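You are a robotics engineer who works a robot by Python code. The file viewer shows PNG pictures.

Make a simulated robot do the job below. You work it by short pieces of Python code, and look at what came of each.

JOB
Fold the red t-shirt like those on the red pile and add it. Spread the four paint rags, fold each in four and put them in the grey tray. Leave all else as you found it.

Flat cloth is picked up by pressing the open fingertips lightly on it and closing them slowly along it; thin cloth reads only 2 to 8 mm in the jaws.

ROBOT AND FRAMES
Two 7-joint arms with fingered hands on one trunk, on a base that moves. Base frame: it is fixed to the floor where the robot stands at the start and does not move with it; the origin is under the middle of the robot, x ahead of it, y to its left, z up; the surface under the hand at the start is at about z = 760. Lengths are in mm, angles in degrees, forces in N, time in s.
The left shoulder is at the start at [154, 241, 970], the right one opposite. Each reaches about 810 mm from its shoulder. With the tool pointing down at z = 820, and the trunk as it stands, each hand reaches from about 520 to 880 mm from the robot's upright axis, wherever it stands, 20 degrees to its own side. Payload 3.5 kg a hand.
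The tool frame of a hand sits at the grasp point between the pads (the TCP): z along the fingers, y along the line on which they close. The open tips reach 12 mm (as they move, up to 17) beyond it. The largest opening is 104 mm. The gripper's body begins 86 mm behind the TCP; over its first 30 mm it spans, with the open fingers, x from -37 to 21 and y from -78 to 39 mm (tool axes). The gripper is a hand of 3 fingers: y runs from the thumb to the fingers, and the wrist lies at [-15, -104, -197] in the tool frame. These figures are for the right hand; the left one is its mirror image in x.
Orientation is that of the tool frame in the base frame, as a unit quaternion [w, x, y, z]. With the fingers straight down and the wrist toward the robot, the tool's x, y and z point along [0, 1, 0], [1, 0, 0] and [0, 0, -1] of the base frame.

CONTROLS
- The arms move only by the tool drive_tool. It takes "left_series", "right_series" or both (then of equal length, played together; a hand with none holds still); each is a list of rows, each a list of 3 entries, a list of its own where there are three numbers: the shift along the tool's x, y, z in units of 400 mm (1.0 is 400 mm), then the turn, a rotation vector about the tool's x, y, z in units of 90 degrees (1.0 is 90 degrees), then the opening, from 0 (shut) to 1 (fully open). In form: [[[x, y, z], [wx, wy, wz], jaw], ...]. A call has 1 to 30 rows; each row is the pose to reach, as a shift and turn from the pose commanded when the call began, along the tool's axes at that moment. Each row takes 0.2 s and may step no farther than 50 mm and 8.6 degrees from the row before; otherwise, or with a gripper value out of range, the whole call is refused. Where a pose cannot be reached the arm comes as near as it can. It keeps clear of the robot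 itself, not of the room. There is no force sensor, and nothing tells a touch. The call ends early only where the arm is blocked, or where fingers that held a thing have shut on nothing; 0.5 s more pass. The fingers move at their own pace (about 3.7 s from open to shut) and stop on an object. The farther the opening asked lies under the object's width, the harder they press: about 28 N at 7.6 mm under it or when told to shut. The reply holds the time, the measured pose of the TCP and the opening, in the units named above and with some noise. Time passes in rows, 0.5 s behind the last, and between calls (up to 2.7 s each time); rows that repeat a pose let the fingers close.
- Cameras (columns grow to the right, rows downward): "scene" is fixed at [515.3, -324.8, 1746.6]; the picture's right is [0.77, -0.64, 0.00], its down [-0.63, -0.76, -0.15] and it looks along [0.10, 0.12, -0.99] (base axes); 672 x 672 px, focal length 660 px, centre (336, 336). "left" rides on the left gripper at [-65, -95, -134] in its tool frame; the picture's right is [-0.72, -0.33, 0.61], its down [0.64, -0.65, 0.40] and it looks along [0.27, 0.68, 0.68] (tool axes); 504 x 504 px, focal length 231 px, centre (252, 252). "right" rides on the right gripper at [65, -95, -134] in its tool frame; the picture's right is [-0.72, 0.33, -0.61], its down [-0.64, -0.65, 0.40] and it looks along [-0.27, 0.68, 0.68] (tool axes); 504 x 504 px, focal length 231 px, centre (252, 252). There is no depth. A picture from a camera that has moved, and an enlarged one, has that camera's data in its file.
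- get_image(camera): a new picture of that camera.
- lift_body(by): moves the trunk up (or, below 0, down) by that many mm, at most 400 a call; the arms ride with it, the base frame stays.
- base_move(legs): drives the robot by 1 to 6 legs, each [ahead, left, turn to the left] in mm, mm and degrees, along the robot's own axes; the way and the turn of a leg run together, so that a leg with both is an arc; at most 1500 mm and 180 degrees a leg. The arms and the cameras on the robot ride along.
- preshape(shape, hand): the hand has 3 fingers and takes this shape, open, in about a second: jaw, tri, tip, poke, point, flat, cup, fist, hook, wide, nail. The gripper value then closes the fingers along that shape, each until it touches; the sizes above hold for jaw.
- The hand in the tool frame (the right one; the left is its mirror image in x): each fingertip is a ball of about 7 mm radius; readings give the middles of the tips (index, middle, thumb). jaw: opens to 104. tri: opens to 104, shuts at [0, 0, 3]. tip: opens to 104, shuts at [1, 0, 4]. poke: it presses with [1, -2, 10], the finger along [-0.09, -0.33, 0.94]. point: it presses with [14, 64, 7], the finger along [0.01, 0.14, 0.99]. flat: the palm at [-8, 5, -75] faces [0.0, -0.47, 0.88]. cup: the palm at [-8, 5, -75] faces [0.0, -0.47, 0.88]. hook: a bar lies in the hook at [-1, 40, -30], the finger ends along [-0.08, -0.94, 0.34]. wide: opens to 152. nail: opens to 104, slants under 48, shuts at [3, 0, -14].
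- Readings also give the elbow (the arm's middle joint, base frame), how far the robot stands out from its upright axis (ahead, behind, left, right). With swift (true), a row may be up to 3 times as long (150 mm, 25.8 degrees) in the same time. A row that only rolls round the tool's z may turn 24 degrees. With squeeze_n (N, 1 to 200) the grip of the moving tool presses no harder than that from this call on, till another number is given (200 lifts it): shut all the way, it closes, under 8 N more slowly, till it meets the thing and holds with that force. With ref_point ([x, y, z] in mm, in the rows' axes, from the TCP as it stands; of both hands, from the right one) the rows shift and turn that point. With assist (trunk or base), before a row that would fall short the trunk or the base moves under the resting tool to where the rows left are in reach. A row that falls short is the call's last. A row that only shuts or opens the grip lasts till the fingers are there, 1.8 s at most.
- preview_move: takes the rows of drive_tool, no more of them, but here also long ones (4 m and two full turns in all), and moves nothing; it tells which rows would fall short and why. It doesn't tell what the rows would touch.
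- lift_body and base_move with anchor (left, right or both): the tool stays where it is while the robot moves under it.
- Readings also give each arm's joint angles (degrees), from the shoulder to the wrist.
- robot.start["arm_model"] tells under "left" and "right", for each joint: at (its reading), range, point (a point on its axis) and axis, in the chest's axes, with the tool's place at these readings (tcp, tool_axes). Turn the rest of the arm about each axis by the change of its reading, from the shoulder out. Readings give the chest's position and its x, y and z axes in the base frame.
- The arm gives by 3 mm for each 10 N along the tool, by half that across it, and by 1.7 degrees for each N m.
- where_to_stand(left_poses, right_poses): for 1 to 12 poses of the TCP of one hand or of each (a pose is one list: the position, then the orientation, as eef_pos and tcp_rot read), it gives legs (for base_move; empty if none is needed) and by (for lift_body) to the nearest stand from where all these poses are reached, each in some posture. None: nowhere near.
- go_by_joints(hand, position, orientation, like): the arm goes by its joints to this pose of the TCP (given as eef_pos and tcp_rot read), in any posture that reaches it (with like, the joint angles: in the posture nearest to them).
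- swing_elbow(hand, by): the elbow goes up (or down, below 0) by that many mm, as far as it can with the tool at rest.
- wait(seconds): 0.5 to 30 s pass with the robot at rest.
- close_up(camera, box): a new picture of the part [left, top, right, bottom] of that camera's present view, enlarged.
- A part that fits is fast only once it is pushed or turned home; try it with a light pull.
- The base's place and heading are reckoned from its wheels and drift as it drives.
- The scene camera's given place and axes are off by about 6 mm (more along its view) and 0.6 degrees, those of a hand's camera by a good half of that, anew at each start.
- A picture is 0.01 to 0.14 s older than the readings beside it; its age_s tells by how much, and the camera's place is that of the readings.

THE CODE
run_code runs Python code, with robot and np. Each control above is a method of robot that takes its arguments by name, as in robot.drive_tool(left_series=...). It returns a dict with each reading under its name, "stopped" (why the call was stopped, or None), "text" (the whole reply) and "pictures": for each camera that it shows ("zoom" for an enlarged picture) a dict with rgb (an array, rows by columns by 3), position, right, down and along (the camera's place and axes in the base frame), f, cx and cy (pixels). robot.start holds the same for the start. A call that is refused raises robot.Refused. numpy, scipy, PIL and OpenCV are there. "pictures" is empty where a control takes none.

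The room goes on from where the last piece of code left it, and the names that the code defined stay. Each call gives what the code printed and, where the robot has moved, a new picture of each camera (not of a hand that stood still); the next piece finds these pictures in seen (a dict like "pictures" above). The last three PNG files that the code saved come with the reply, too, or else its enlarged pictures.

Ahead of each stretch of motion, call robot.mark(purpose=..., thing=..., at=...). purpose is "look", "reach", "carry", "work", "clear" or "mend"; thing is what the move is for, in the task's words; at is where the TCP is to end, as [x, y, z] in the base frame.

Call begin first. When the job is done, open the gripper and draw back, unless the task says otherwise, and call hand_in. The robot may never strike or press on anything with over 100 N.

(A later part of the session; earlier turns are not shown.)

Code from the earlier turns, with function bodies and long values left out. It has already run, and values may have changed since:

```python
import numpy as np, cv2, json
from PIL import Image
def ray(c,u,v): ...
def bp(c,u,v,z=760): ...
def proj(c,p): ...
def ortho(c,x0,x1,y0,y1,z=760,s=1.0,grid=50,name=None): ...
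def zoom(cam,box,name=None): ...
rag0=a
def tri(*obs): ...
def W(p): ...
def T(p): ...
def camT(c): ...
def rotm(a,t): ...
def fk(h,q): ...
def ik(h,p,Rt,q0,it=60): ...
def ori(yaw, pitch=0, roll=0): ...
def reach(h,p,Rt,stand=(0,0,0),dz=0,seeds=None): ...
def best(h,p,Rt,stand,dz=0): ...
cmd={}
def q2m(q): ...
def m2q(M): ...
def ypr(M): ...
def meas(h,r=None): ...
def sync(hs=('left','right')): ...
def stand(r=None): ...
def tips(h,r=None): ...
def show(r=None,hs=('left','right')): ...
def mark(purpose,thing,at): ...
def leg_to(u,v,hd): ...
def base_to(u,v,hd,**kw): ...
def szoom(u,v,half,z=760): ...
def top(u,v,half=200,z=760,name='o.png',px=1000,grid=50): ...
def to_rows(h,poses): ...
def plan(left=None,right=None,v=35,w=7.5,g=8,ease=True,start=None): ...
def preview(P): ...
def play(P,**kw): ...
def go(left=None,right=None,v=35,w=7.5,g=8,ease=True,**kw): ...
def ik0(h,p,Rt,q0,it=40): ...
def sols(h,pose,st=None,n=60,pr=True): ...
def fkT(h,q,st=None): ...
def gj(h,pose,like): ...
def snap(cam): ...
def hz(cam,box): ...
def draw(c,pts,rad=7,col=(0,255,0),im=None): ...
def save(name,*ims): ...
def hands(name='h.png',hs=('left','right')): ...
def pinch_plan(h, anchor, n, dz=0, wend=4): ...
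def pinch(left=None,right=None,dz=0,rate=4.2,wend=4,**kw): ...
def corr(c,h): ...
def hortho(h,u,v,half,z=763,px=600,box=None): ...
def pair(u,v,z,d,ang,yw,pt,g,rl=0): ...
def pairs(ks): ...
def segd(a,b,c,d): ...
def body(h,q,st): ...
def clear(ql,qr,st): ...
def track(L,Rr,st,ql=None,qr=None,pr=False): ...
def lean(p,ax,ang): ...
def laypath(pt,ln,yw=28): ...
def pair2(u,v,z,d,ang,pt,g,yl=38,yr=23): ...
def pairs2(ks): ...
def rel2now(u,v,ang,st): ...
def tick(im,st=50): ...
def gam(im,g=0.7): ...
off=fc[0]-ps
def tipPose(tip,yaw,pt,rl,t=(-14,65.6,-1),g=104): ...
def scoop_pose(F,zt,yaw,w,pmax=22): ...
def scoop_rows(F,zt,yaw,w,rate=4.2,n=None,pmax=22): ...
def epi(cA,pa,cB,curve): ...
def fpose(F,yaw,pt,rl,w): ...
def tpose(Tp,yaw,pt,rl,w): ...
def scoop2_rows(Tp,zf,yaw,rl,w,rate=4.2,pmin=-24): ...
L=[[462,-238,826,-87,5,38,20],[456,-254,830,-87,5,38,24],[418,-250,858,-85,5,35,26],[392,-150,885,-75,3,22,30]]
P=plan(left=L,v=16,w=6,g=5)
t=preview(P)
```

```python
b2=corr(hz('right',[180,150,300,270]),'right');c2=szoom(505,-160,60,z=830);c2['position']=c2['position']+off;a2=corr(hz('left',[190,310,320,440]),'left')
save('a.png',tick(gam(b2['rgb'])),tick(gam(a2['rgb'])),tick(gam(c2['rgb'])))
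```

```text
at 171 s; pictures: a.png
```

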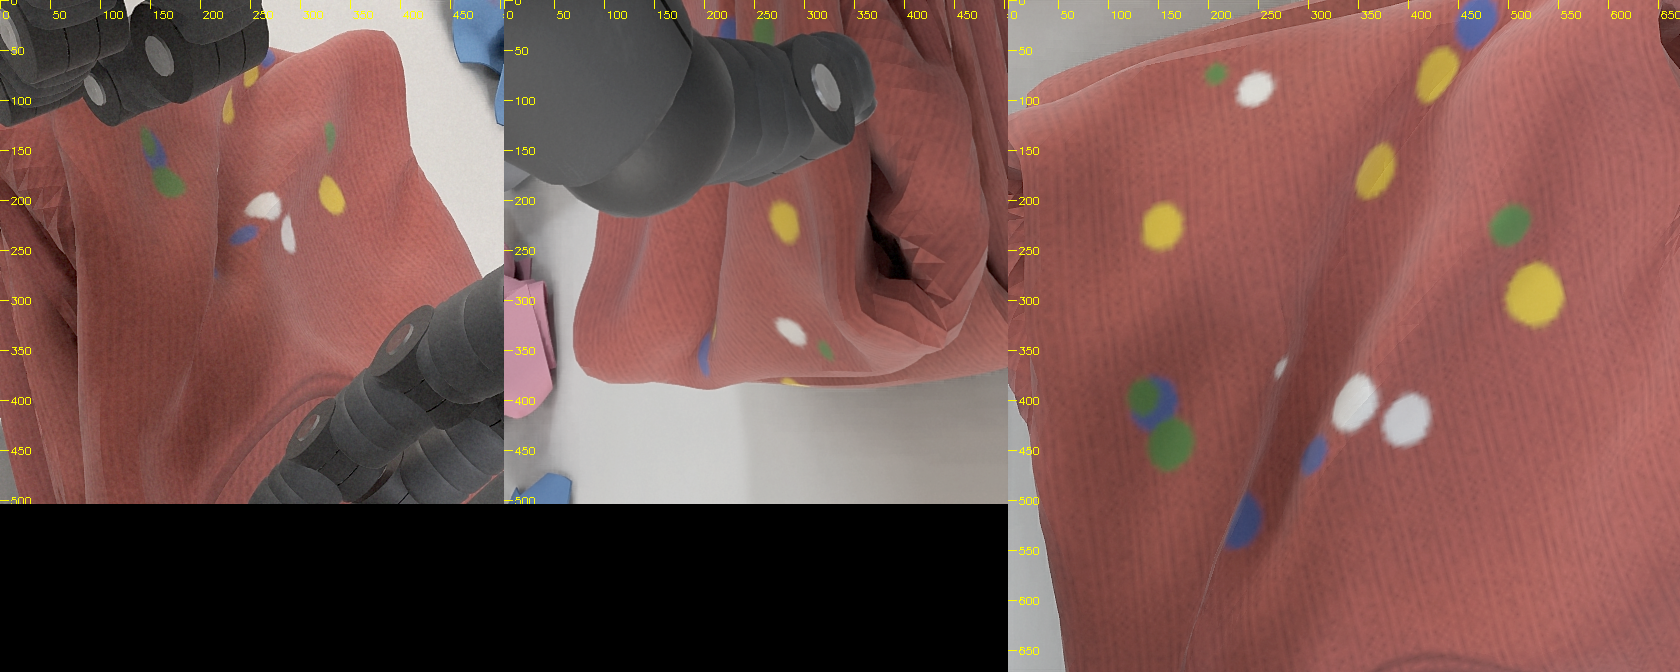

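```python
for n,obs in {'green near':[(b2,168,182),(c2,163,445)],'white1':[(b2,263,206),(c2,347,402)],'white2':[(b2,288,234),(c2,398,420)],'yellow far':[(b2,332,195),(c2,526,294)],'green far':[(b2,330,136),(c2,502,225)],'blue s':[(b2,243,235),(c2,306,456)],'yel mid':[(b2,228,107),(c2,367,171)],'yel near':[(a2,280,222),(c2,154,227)],'white fold':[(a2,287,331),(c2,247,89)],'blue fold':[(a2,200,356),(c2,468,20)]}.items(): print(n,tri(*obs))
print('far corner',bp(b2,375,31,840))
```

```text
green near (array([ 467.2, -168.2,  839.8]), [0.8, 0.8])
white1 (array([ 508. , -171.7,  833.1]), [0.5, 0.5])
white2 (array([ 517.6, -179.4,  829.5]), [0.8, 0.8])
yellow far (array([ 553. , -161.9,  825.8]), [1.0, 1.0])
green far (array([ 552.8, -145. ,  835.8]), [0.9, 0.9])
blue s (array([ 495.8, -180.5,  831.5]), [0.7, 0.7])
yel mid (array([ 526.1, -125. ,  821.9]), [1.0, 1.0])
yel near (array([ 477.4, -122.3,  836.2]), [0.9, 0.9])
white fold (array([504.5, -99.4, 822.1]), [1.1, 1.1])
blue fold (array([557.4, -99.7, 821.3]), [1.3, 1.3])
far corner [605.5 -97.4 840. ]
at 171 s; pictures: none, as the robot has not moved
```

```python
mark('work','red t-shirt',[560,-220,830])
Rr=[[480,-262,892,20,-10,0,70],fpose([634,-222,850],0,-24,0,100),fpose([636,-222,805],0,-25,0,104)]
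L=[[420,-70,910,-65,5,10,30],[470,30,925,-50,8,0,40],[500,70,925,-40,10,0,44]]
P=plan(left=L,right=Rr,v=28,g=5.5);t=preview(P);print(t,track(P['left'][::3],P['right'][::3],stand()))
if 'short' not in t:
    r=play(P);show(hs=('right',))
    r=go(right=[fpose([609,-222,805],0,-25,0,104)],v=7);show(hs=('right',));top(505,-200,140,z=815,name='a.png')
```

```text
every row is in reach
left fingertips at the last pose, as now bent (base frame): [[493.0, -151.0, 926.0], [508.0, -143.0, 926.0], [478.0, -108.0, 919.0]]
right fingertips at the last pose, as now bent (base frame): [[474.0, -433.0, 820.0], [467.0, -448.0, 820.0], [431.0, -421.0, 842.0]] (0, 15, 60)
t 174.7 stopped None stand [-106.1 -197.     0.1]
  right meas [ 583.8 -222.5  833.6   -0.1  -24.9    0.1   98.4] cmd [ 583.8 -222.   833.8    0.   -25.     0.   104. ] 
     tips [ 635.3 -216.4  807.   635.4 -234.1  805.1  529.7 -222.1  856.1] q [124.  -2. -96.  39.  94. -86.  41.] elbow [ 344. -398. 1027.]
t 175.9 stopped None stand [-106.1 -197.     0.1]
  right meas [ 557.  -222.3  833.7   -0.2  -24.8    0.1   98.7] cmd [ 556.8 -222.   833.8    0.   -25.     0.   104. ] 
     tips [ 609.4 -216.1  806.6  608.6 -233.8  805.2  502.8 -221.8  856.2] q [125.   5. -96.  55.  94. -86.  51.] elbow [ 346. -433. 1033.]
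at 176 s; pictures: scene, right, left, a.png
```

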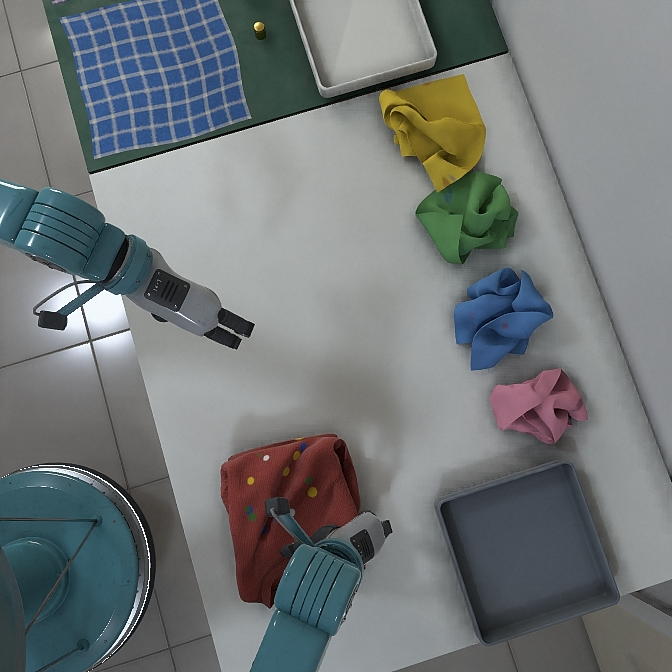

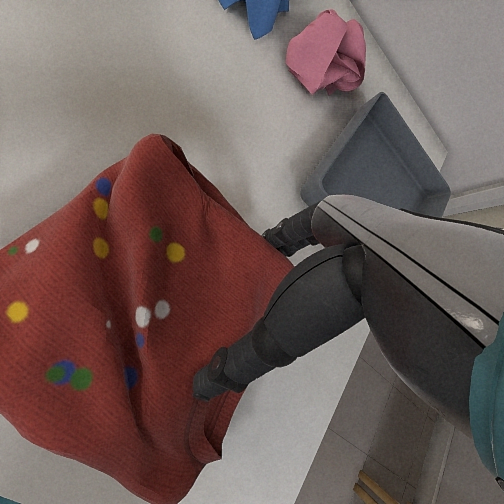

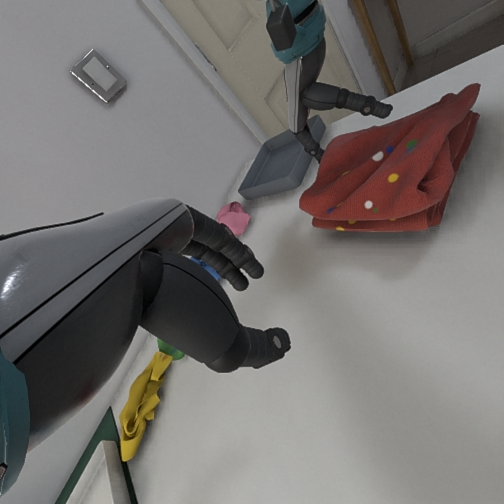

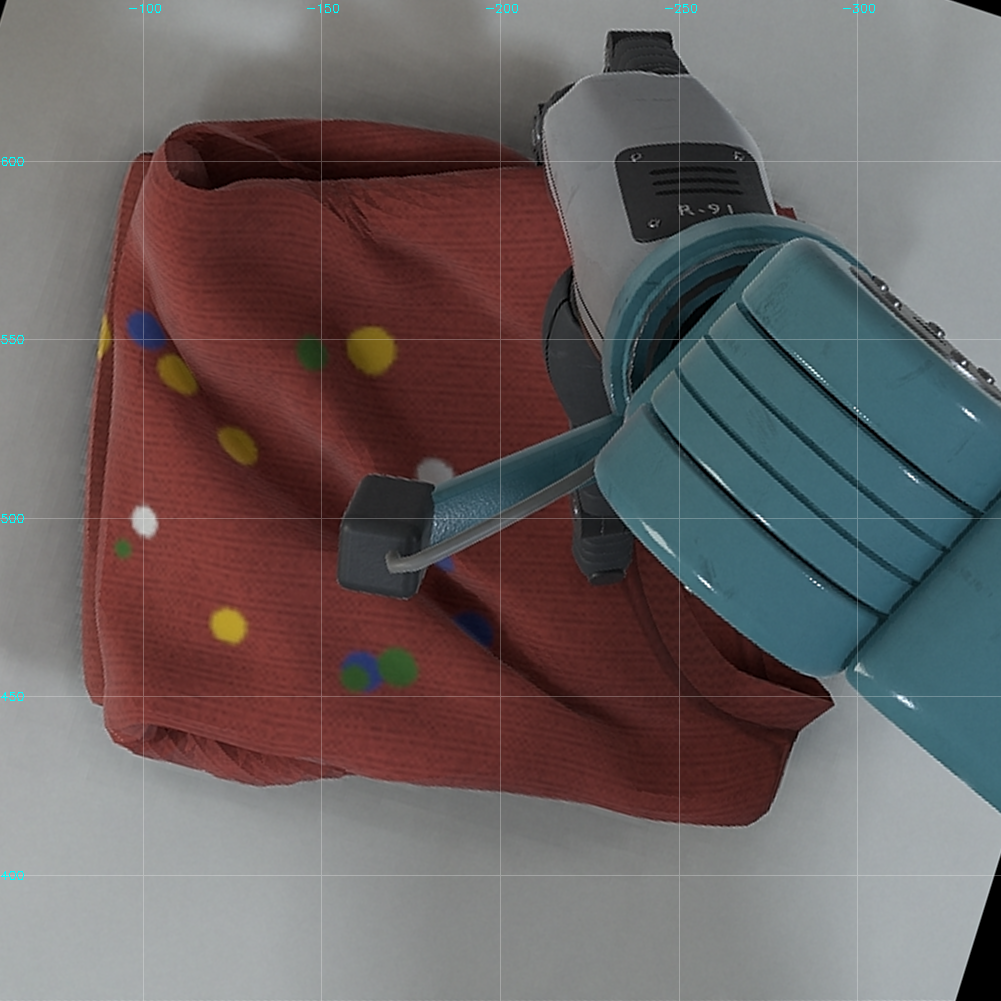

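```python
mark('clear','red t-shirt',[560,-290,925])
r=go(right=[fpose([622,-222,812],0,-24,0,104),[572,-235,885,8,-12,0,80],[560,-310,925,25,8,0,46]],v=25,g=5.5);show()
top(505,-200,140,z=818,name='a.png');cy=top(900,300,120,z=775,grid=20,name='o.png')
```

```text
t 179.0 stopped None stand [-106.1 -197.     0.1]
  left meas [499.6  70.3 926.1 -40.2  10.1   0.1  43.7] cmd [500.  70. 925. -40.  10.   0.  44.] 
     tips [517.5  47.8 927.7 528.6  59.5 928.  476.8  89.4 917.6] q [137.  68. -96. 105. 106. -58.  -3.] elbow [ 176.  313. 1026.]
  right meas [ 559.9 -310.4  924.8   25.     7.8    0.    46.5] cmd [ 560. -310.  925.   25.    8.    0.   46.] 
     tips [ 584.4 -292.2  924.8  593.5 -307.   924.5  532.7 -323.1  917.4] q [132.  39. -92.  98.  80. -62.  40.] elbow [ 288. -604. 1057.]
at 179 s; pictures: scene, right, a.png, o.png
```

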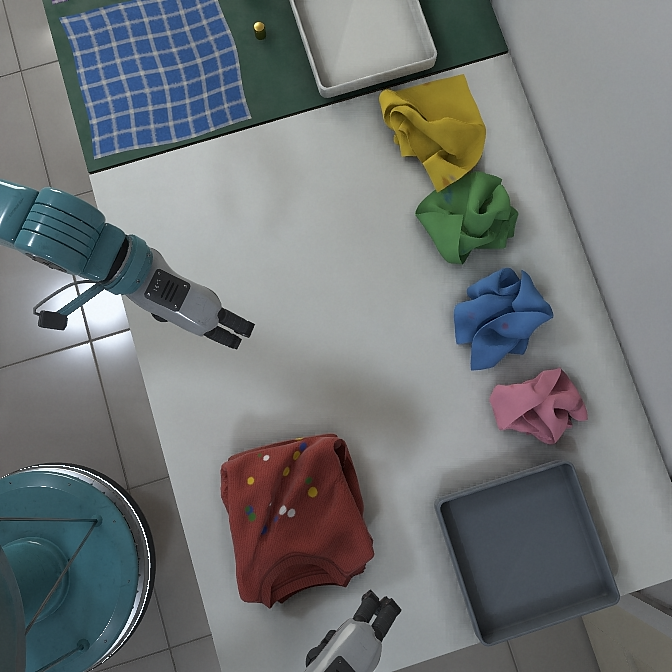

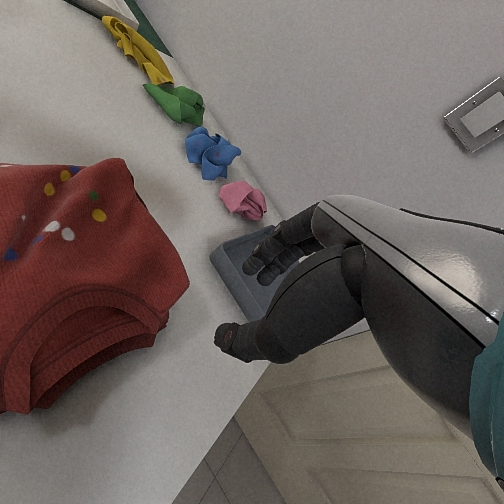

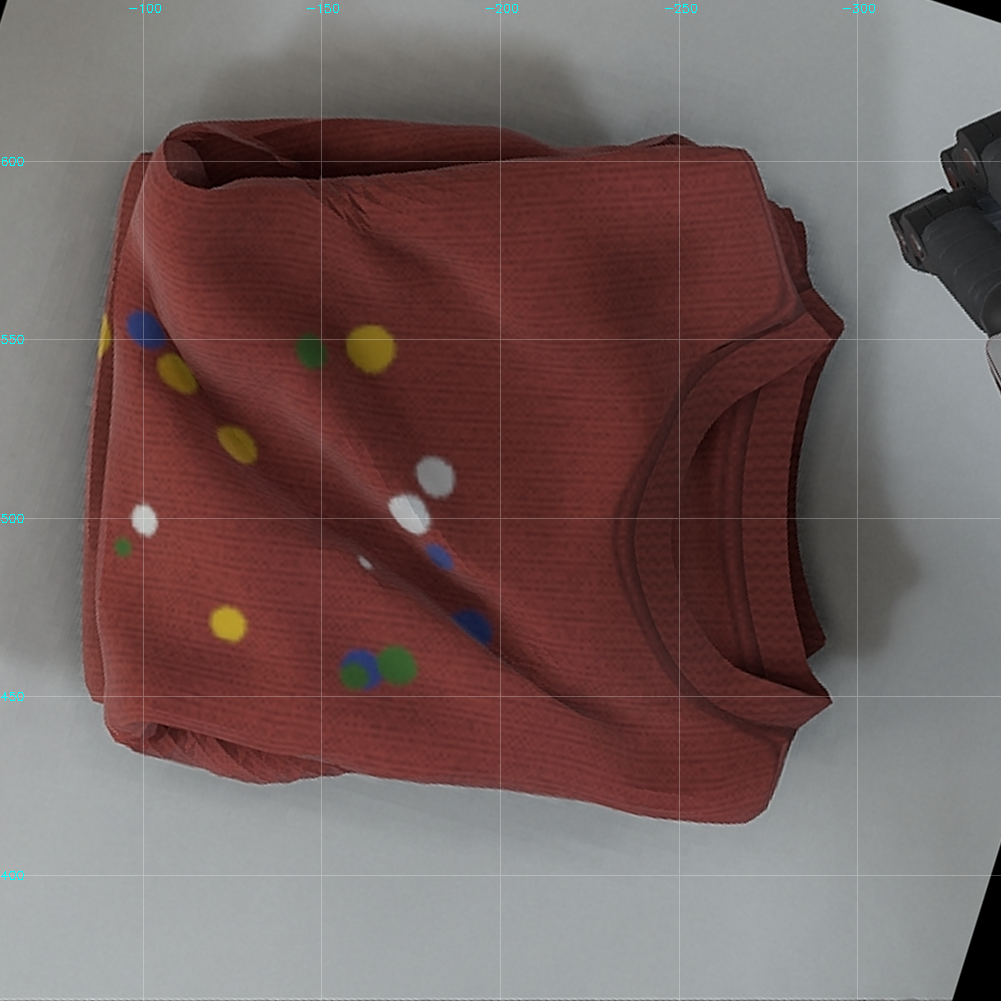

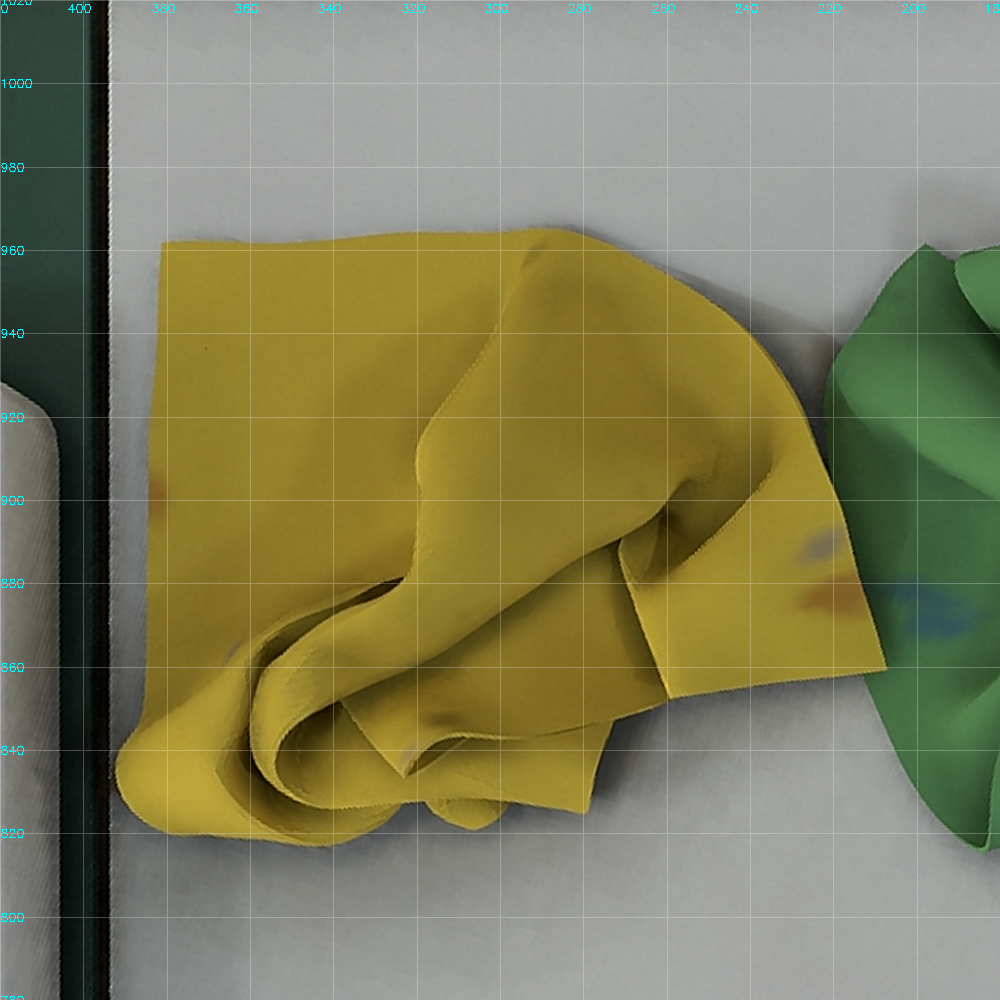

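```python
mark('reach','yellow paint rag',[950,372,790])
r=base_to(120,140,0);show()
L=[[850,395,890,-10,8,0,44],[945,368,815,12,3,0,40]]
Rr=[[815,130,900,20,12,0,44],[852,234,835,12,15,0,44]]
P=plan(left=L,right=Rr,v=35);t=preview(P);print(t,track(P['left'][::2],P['right'][::2],stand()))
```

```text
t 181.6 stopped None stand [122.7 134.7   0.4]
  left meas [722.3 411.2 926.5 -39.7  10.    0.1  43.7] cmd [722.3 411.2 926.5 -39.7  10.    0.1  44. ] 
     tips [740.5 388.8 928.1 751.4 400.7 928.4 699.4 430.1 918. ] q [137.  68. -96. 105. 106. -57.  -3.] elbow [ 397.  650. 1027.]
  right meas [785.3  31.5 925.4  25.4   8.   -0.1  45.5] cmd [785.3  31.5 925.4  25.4   8.   -0.1  46. ] 
     tips [809.7  49.8 925.5 817.5  34.2 925.6 757.3  19.  918.4] q [132.  39. -92.  98.  80. -62.  40.] elbow [ 516. -264. 1057.]
every row is in reach
left fingertips at the last pose, as now bent (base frame): [[1041.0, -37.0, 813.0], [1045.0, -20.0, 813.0], [985.0, -20.0, 810.0]]
right fingertips at the last pose, as now bent (base frame): [[907.0, -112.0, 839.0], [904.0, -129.0, 839.0], [848.0, -107.0, 824.0]] (0, 20, 17)
at 182 s; pictures: scene, right, left
```

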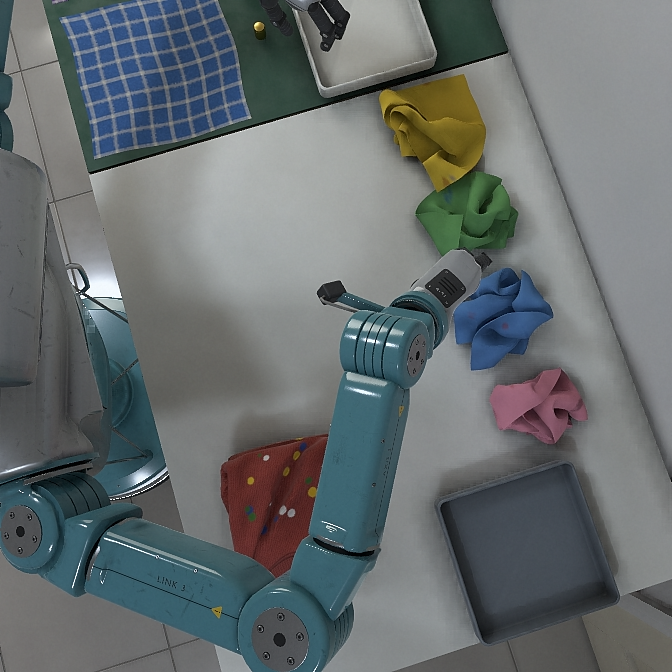

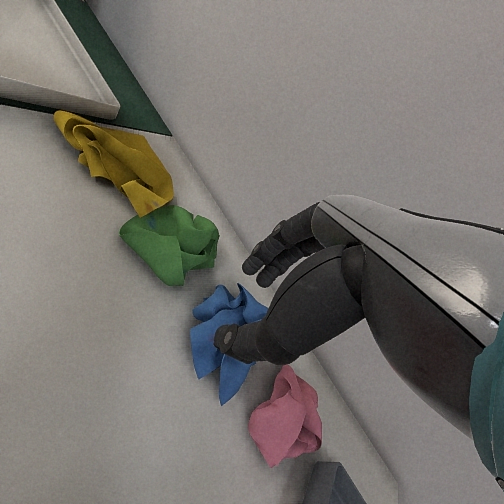

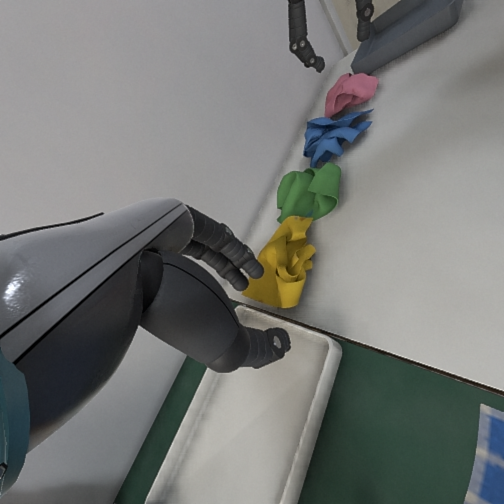

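```python
yl=corr(hz('left',[230,205,340,315]),'left');yr=corr(hz('right',[50,95,190,235]),'right');ys=szoom(900,300,60,z=775)
save('a.png',tick(gam(yl['rgb'],.8)),tick(gam(yr['rgb'],.8)),tick(gam(ys['rgb'],.8)))
gl=corr(hz('left',[262,145,352,235]),'left');gr=corr(hz('right',[115,190,225,300]),'right')
bl=corr(hz('left',[292,95,382,185]),'left');br=corr(hz('right',[170,280,300,410]),'right');pr_=corr(hz('right',[230,360,340,470]),'right');pl=corr(hz('left',[310,55,390,135]),'left')
Image.fromarray(np.vstack([np.hstack([gam(x['rgb'],.8) for x in(gl,bl,pl)]),np.hstack([gam(x['rgb'],.8) for x in(gr,br,pr_)])])).save('b.png')
```

```text
at 182 s; pictures: a.png, b.png
```

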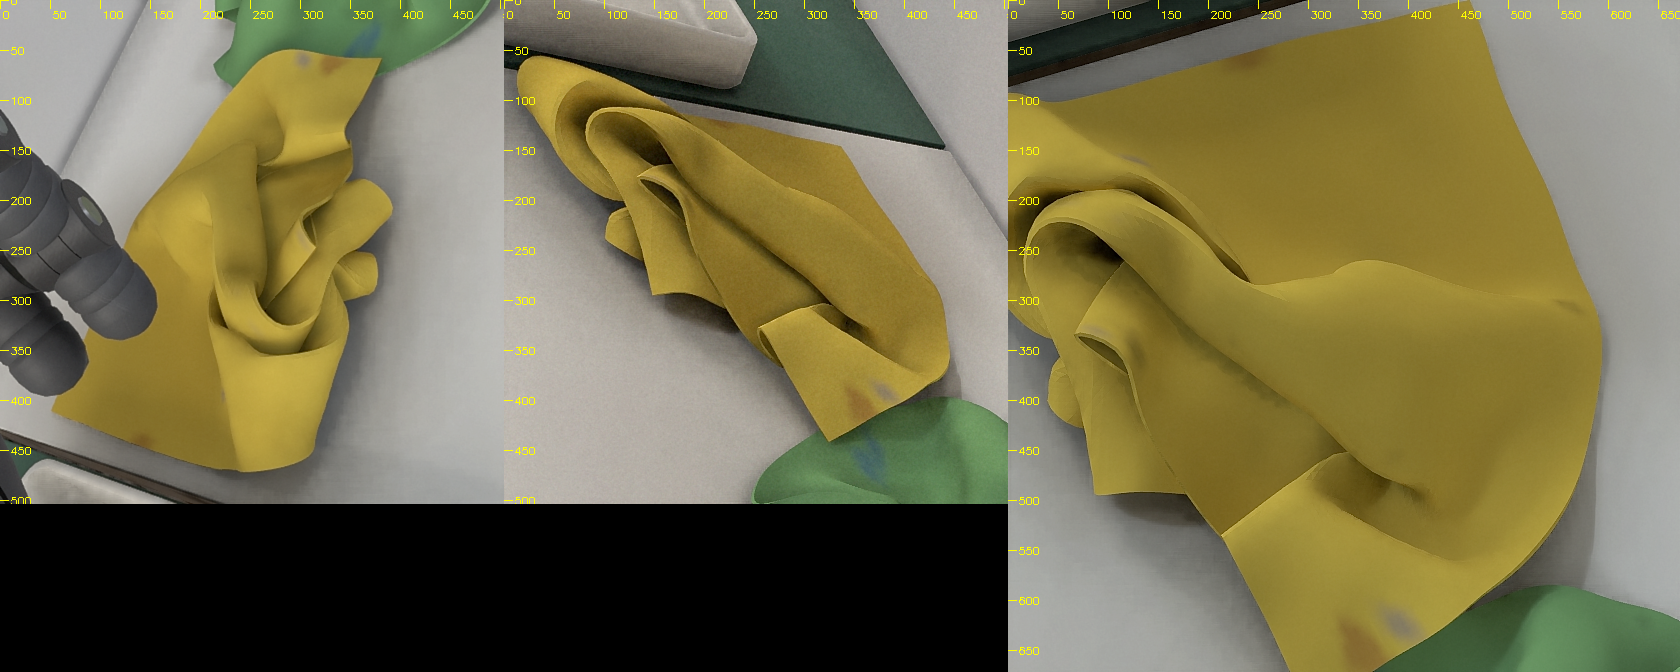

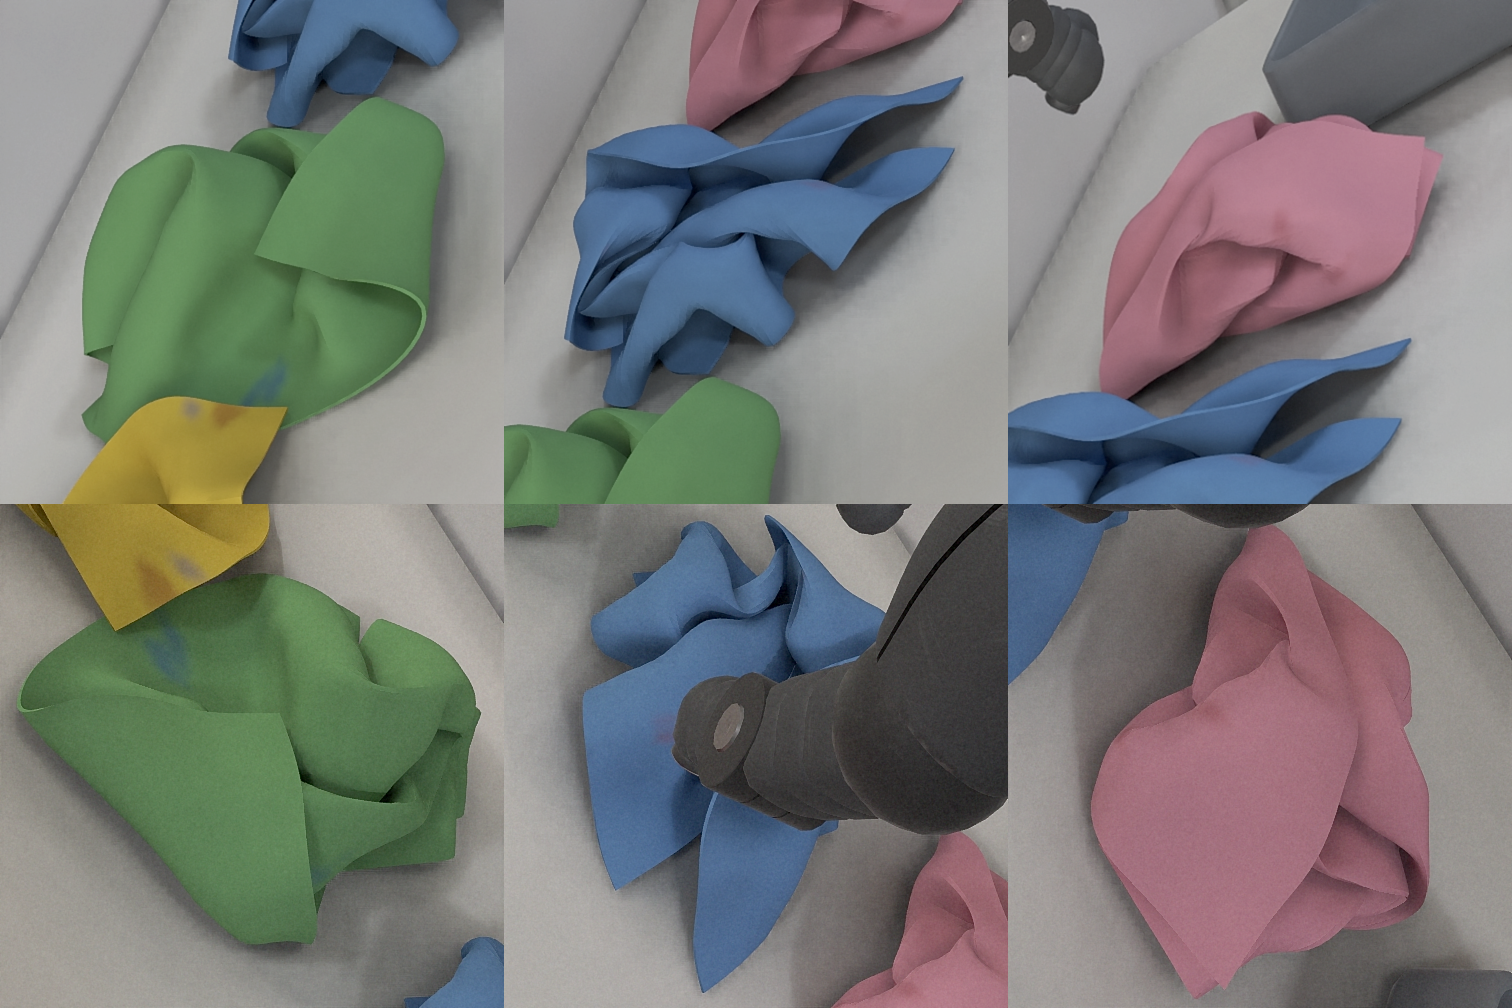

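```python
r0=[camT(x) for x in rag0]
pts={'A':([(yl,52,411),(yr,336,146)],(r0[0],475,68)),'B':([(yl,381,58),(yr,325,441)],(r0[0],349,636)),'grey':([(yl,303,61),(yr,379,392)],(r0[0],418,566)),'pleat':([(yl,347,133),(yr,254,327)],(r0[0],277,496)),
'G1':([(gl,256,254),(gr,281,209)],(r0[1],314,319)),'B1':([(bl,459,77),(br,196,488)],(r0[2],182,588)),'B2':([(bl,450,148),(br,113,385)],(r0[2],113,463)),'P1':([(pl,417,136),(pr_,217,483)],(r0[3],160,453)),'P2':([(pl,434,153),(pr_,190,493)],(r0[3],143,456))}
for k,(o,s) in pts.items():
    p,e=tri(*o);q=bp(*s,p[2]);print(k,p,e,'robot-scene',(p-q)[:2], 'R cam vs scene@z',bp(*o[1],p[2])[:2]-q[:2])
print('A at table', bp(yl,52,411,763),bp(yr,336,146,763),bp(r0[0],475,68,763))
```

```text
A [959.7 375.9 768.9] [0.4, 0.4] robot-scene [-4.6 -7.8] R cam vs scene@z [-4.1 -7.4]
B [857.4 203.  771.1] [0.1, 0.1] robot-scene [-3.6 -5.3] R cam vs scene@z [-3.5 -5.3]
grey [881.6 213.2 786.7] [0.3, 0.3] robot-scene [-3.6 -5.7] R cam vs scene@z [-4.  -5.9]
pleat [846.3 248.7 784.6] [0.8, 0.8] robot-scene [-4.  -6.5] R cam vs scene@z [-3. -6.]
G1 [877.3 152.1 793.1] [0.2, 0.2] robot-scene [-3.8 -5.1] R cam vs scene@z [-3.5 -5. ]
B1 [815.2 -65.6 771.9] [1.0, 1.0] robot-scene [-5.   2.5] R cam vs scene@z [-6.1  2.5]
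B2 [809.  -25.  771.1] [0.3, 0.3] robot-scene [-3.5 -0.2] R cam vs scene@z [-3.8 -0.2]
P1 [ 827.6 -156.8  788.5] [0.9, 0.9] robot-scene [-5.7  5.9] R cam vs scene@z [-6.7  6.1]
P2 [ 824.8 -156.9  780.5] [0.9, 0.9] robot-scene [-5.2  5.7] R cam vs scene@z [-6.2  5.9]
A at table [967.  374.7 763. ] [966.6 383.4 763. ] [966.5 386.6 763. ]
at 182 s; pictures: none, as the robot has not moved
```

```python
pB=scoop_pose([880,231,783],769.5,12,38);print(pB)
L=[[850,392,885,-12,8,0,42],[946,368,800,8,0,0,38]]
Rr=[[812,135,895,20,12,0,42],[pB[0]-3,pB[1],pB[2]+38,12,pB[4],0,38]]
P=plan(left=L,right=Rr,v=32);t=preview(P);print(t,track(P['left'][::2],P['right'][::2],stand()))
if 'short' not in t:
    mark('reach','yellow paint rag',L[-1]);r=play(P);show()
    save('a.png',hortho('left',945,360,60,z=763),hortho('right',865,230,60,z=778))
```

```text
[854.  225.5 779.7  12.   15.7   0.   38. ]
every row is in reach
left fingertips at the last pose, as now bent (base frame): [[1041.0, -39.0, 796.0], [1046.0, -23.0, 796.0], [986.0, -18.0, 797.0]]
right fingertips at the last pose, as now bent (base frame): [[903.0, -120.0, 822.0], [899.0, -137.0, 822.0], [843.0, -115.0, 806.0]] (0, 25, 42)
t 184.0 stopped None stand [122.9 135.    0.4]
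  left meas [945.9 368.1 799.8   7.9  -0.2  -0.   37.7] cmd [946. 368. 800.   8.   0.   0.  38.] 
     tips [972.3 365.7 795.6 970.5 381.5 795.3 918.9 365.2 796.7] q [ 119.   15. -103.   36.   83.  -57.   34.] elbow [569. 435. 997.]
  right meas [851.5 225.9 817.4  11.9  15.5   0.2  37.7] cmd [851.  225.5 817.7  12.   15.7   0.   38. ] 
     tips [875.9 236.2 820.1 879.6 220.7 819.2 826.7 220.5 807. ] q [ 120.    0. -100.   69.   51.  -60.   73.] elbow [ 576.  -69. 1005.]
at 184 s; pictures: scene, right, left, a.png
```

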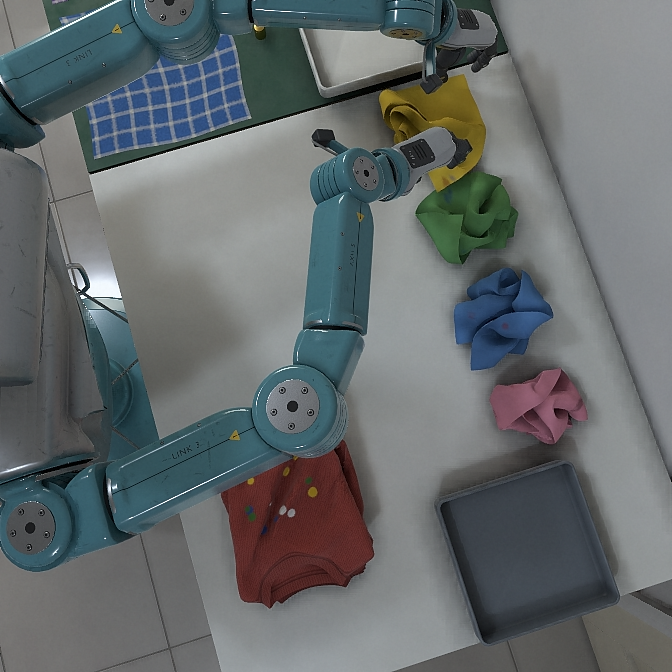

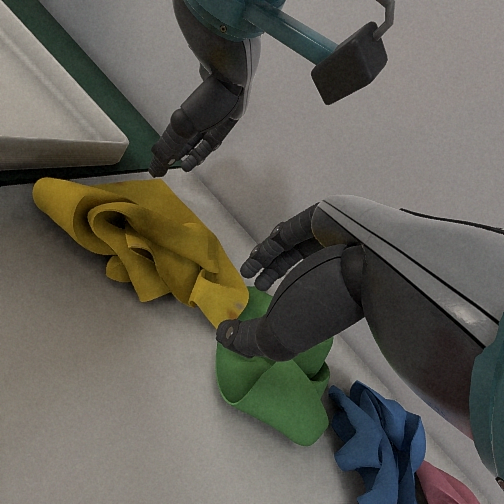

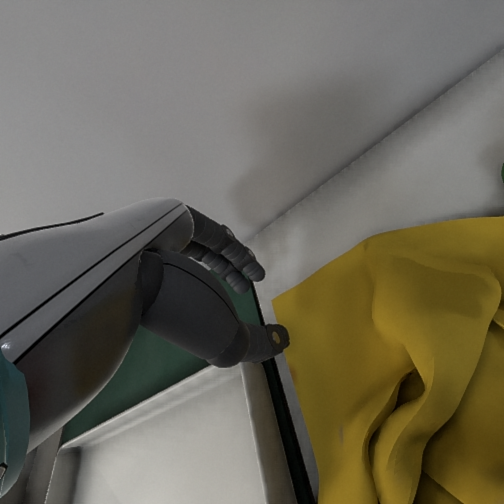

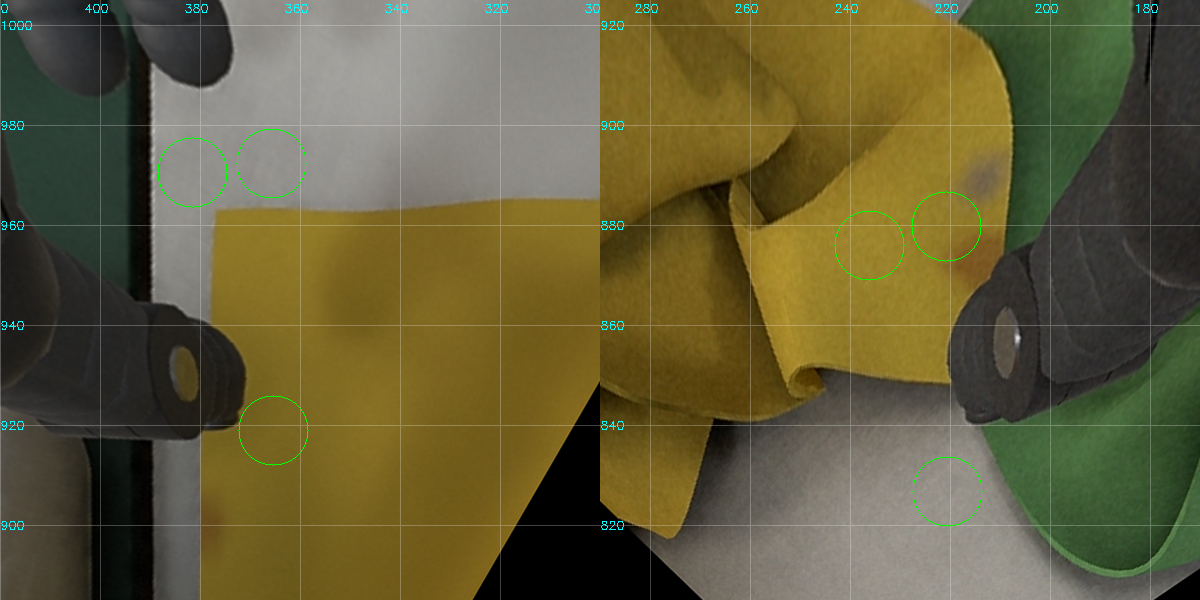

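```python
FB=[878,233,783];pB=scoop_pose(FB,769.3,12,38)
r=go(left=[[950,360,785,8,0,0,34],[950,360,770.5,8,0,0,34]],right=[list(pB+[0,0,18,0,0,0,0]),list(pB)],v=10);show()
r=play({'left':pinch_plan('left',-1,8),'right':scoop_rows(FB,769.5,12,38,n=8,pmax=24)},squeeze_n=10);show();print(r['left_fingertips'],r['right_fingertips']);hands()
```

```text
t 186.1 stopped None stand [123.  135.    0.4]
  left meas [949.9 360.2 772.9   7.9  -0.    0.   33.8] cmd [950.  360.  770.5   8.    0.    0.   34. ] 
     tips [974.4 357.9 769.6 973.1 374.3 769.2 925.  357.2 769.6] q [ 115.   12. -102.   32.   82.  -54.   33.] elbow [572. 421. 981.]
  right meas [851.7 228.2 779.9  12.1  15.5   0.1  37.5] cmd [852.  227.5 779.6  12.   15.9   0.   38. ] 
     tips [876.1 238.5 782.6 879.9 223.1 781.7 827.  222.7 769.5] q [ 116.   -1. -102.   68.   47.  -57.   76.] elbow [577. -64. 985.]
STOPPED stopped in row 9 (right hand): the held thing left the tool; the commanded pose is now the measured one
t 189.4 stopped stopped in row 9 (right hand): the held thing left the tool; the commanded pose is now the measured one stand [123.  135.    0.4]
  left meas [935.5 358.2 772.2   7.9  -0.    0.2   7.8] cmd [935.5 358.2 772.2   7.9  -0.    0.2   0. ] 
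     tips [944.4 353.9 769.7 943.2 370.4 768.8 929.6 356.2 771.7] q [ 118.   18. -108.   44.   82.  -53.   42.] elbow [567. 448. 994.]
  right meas [867.8 230.8 781.9  12.   23.9   0.1   0. ] cmd [867.8 230.8 781.9  12.   23.9   0.1   0. ] 
     tips [870.2 237.5 780.3 872.3 219.4 777.7 866.3 229.4 777. ] q [ 114.   -0. -104.   70.   34.  -56.   85.] elbow [577. -66. 975.]
[[-5.5, 8.2, 2.5], [11.0, 9.3, 3.4], [-1.1, -6.2, 0.5]] [[6.1, 2.8, 3.0], [-12.1, 0.2, 4.7], [-1.0, -3.6, 3.8]]
at 191 s; pictures: scene, right, left, h.png
```

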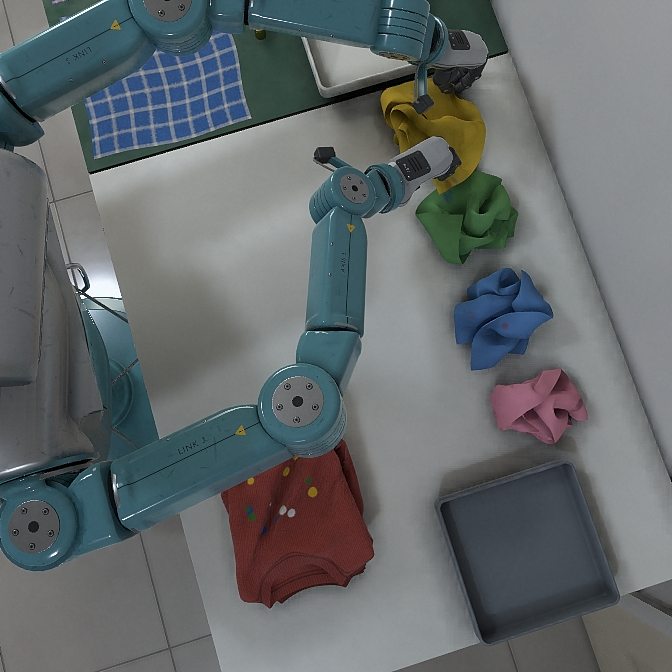

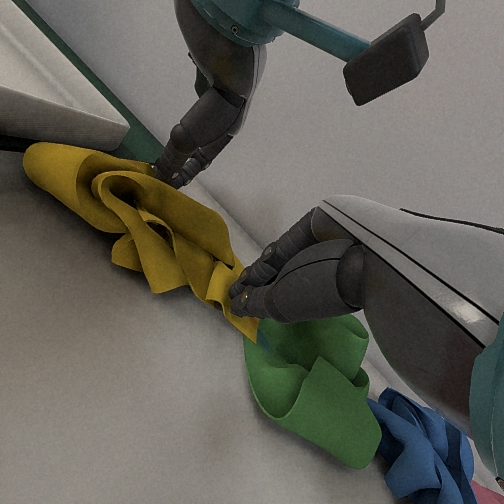

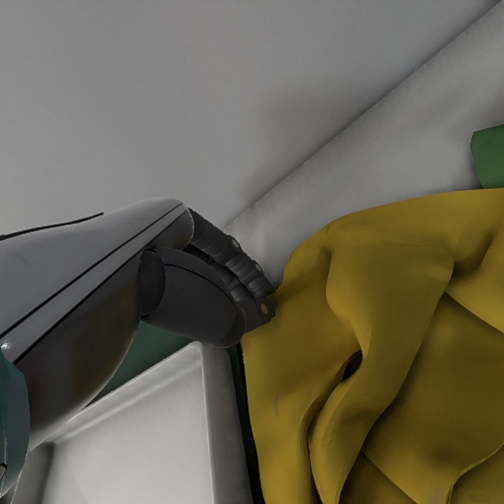

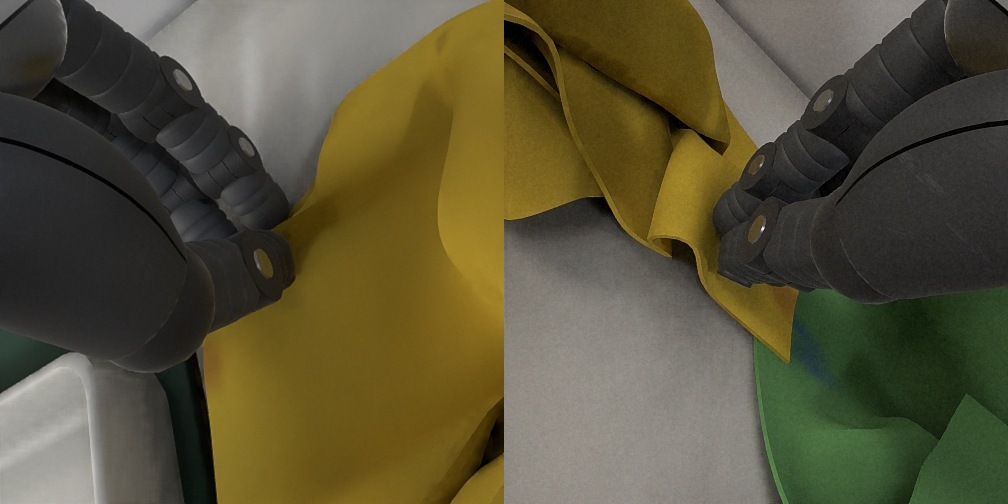

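```python
save('a.png',gam(zoom('left',[225,260,309,344])['rgb'],.6),gam(zoom('right',[130,130,214,214])['rgb'],.6),gam(zoom('right',[190,265,284,359])['rgb'],.6))
top(900,300,120,z=768,grid=20,name='o.png');
```

```text
at 195 s; pictures: a.png, o.png
```

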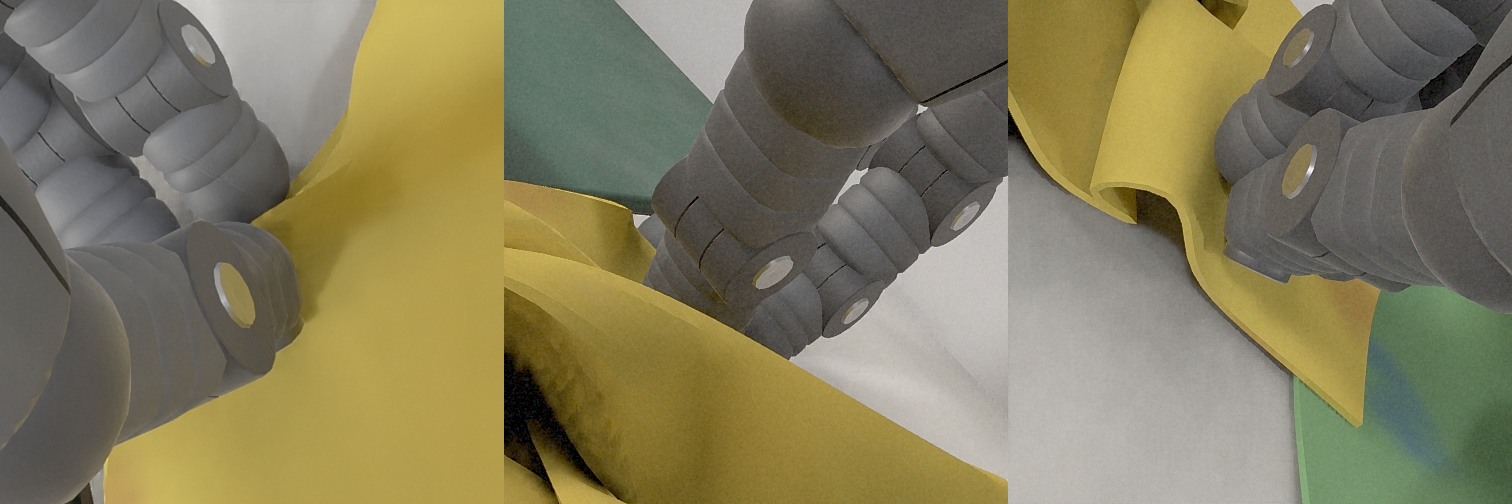

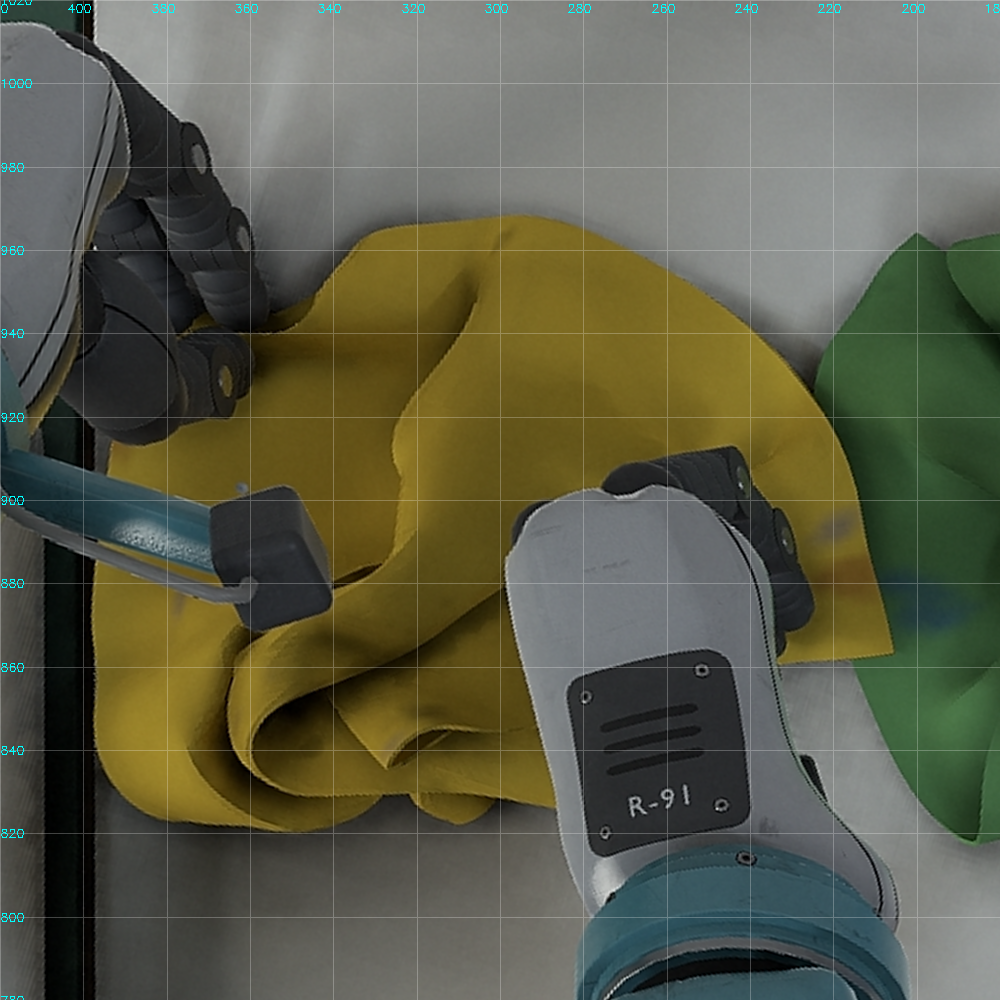

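```python
cmd['right'][6]=0
FB=[897,234,771];pB=scoop_pose(FB,768.0,12,40);print(pB)
mark('mend','yellow paint rag',pB)
r=go(right=[[868,230,795,12,16,0,14],list(pB+[0,0,26,0,0,0,0]),list(pB)],v=10,g=5.5);show(hs=('right',));a=gam(zoom('right',[170,240,300,370])['rgb'])
r=play({'right':scoop_rows(FB,768.3,12,40)},squeeze_n=10);show(hs=('right',));print(r['right_fingertips']);save('a.png',a,gam(zoom('right',[170,240,300,370])['rgb']))
```

```text
[869.9 228.2 773.1  12.    4.    0.   40. ]
t 198.2 stopped None stand [122.9 135.    0.4]
  right meas [870.3 228.6 774.4  12.1   4.2  -0.1  39.1] cmd [869.9 228.2 773.1  12.    4.    0.   40. ] 
     tips [895.4 239.1 772.6 899.  223.6 772.3 842.5 224.1 770.2] q [112. -10. -92.  43.  62. -59.  50.] elbow [568. -16. 970.]
t 201.3 stopped None stand [123.  135.    0.4]
  right meas [887.1 232.3 775.2  12.   10.9   0.    0. ] cmd [887.1 231.9 773.2  12.   10.6   0.    0. ] 
     tips [888.  240.1 772.2 892.  222.2 770.4 881.8 229.8 770. ] q [112.  -9. -95.  45.  54. -54.  57.] elbow [569. -21. 965.]
[[7.4, 1.9, 3.4], [-10.9, 1.8, 5.2], [-1.4, -6.6, 4.0]]
at 201 s; pictures: scene, right, a.png
```

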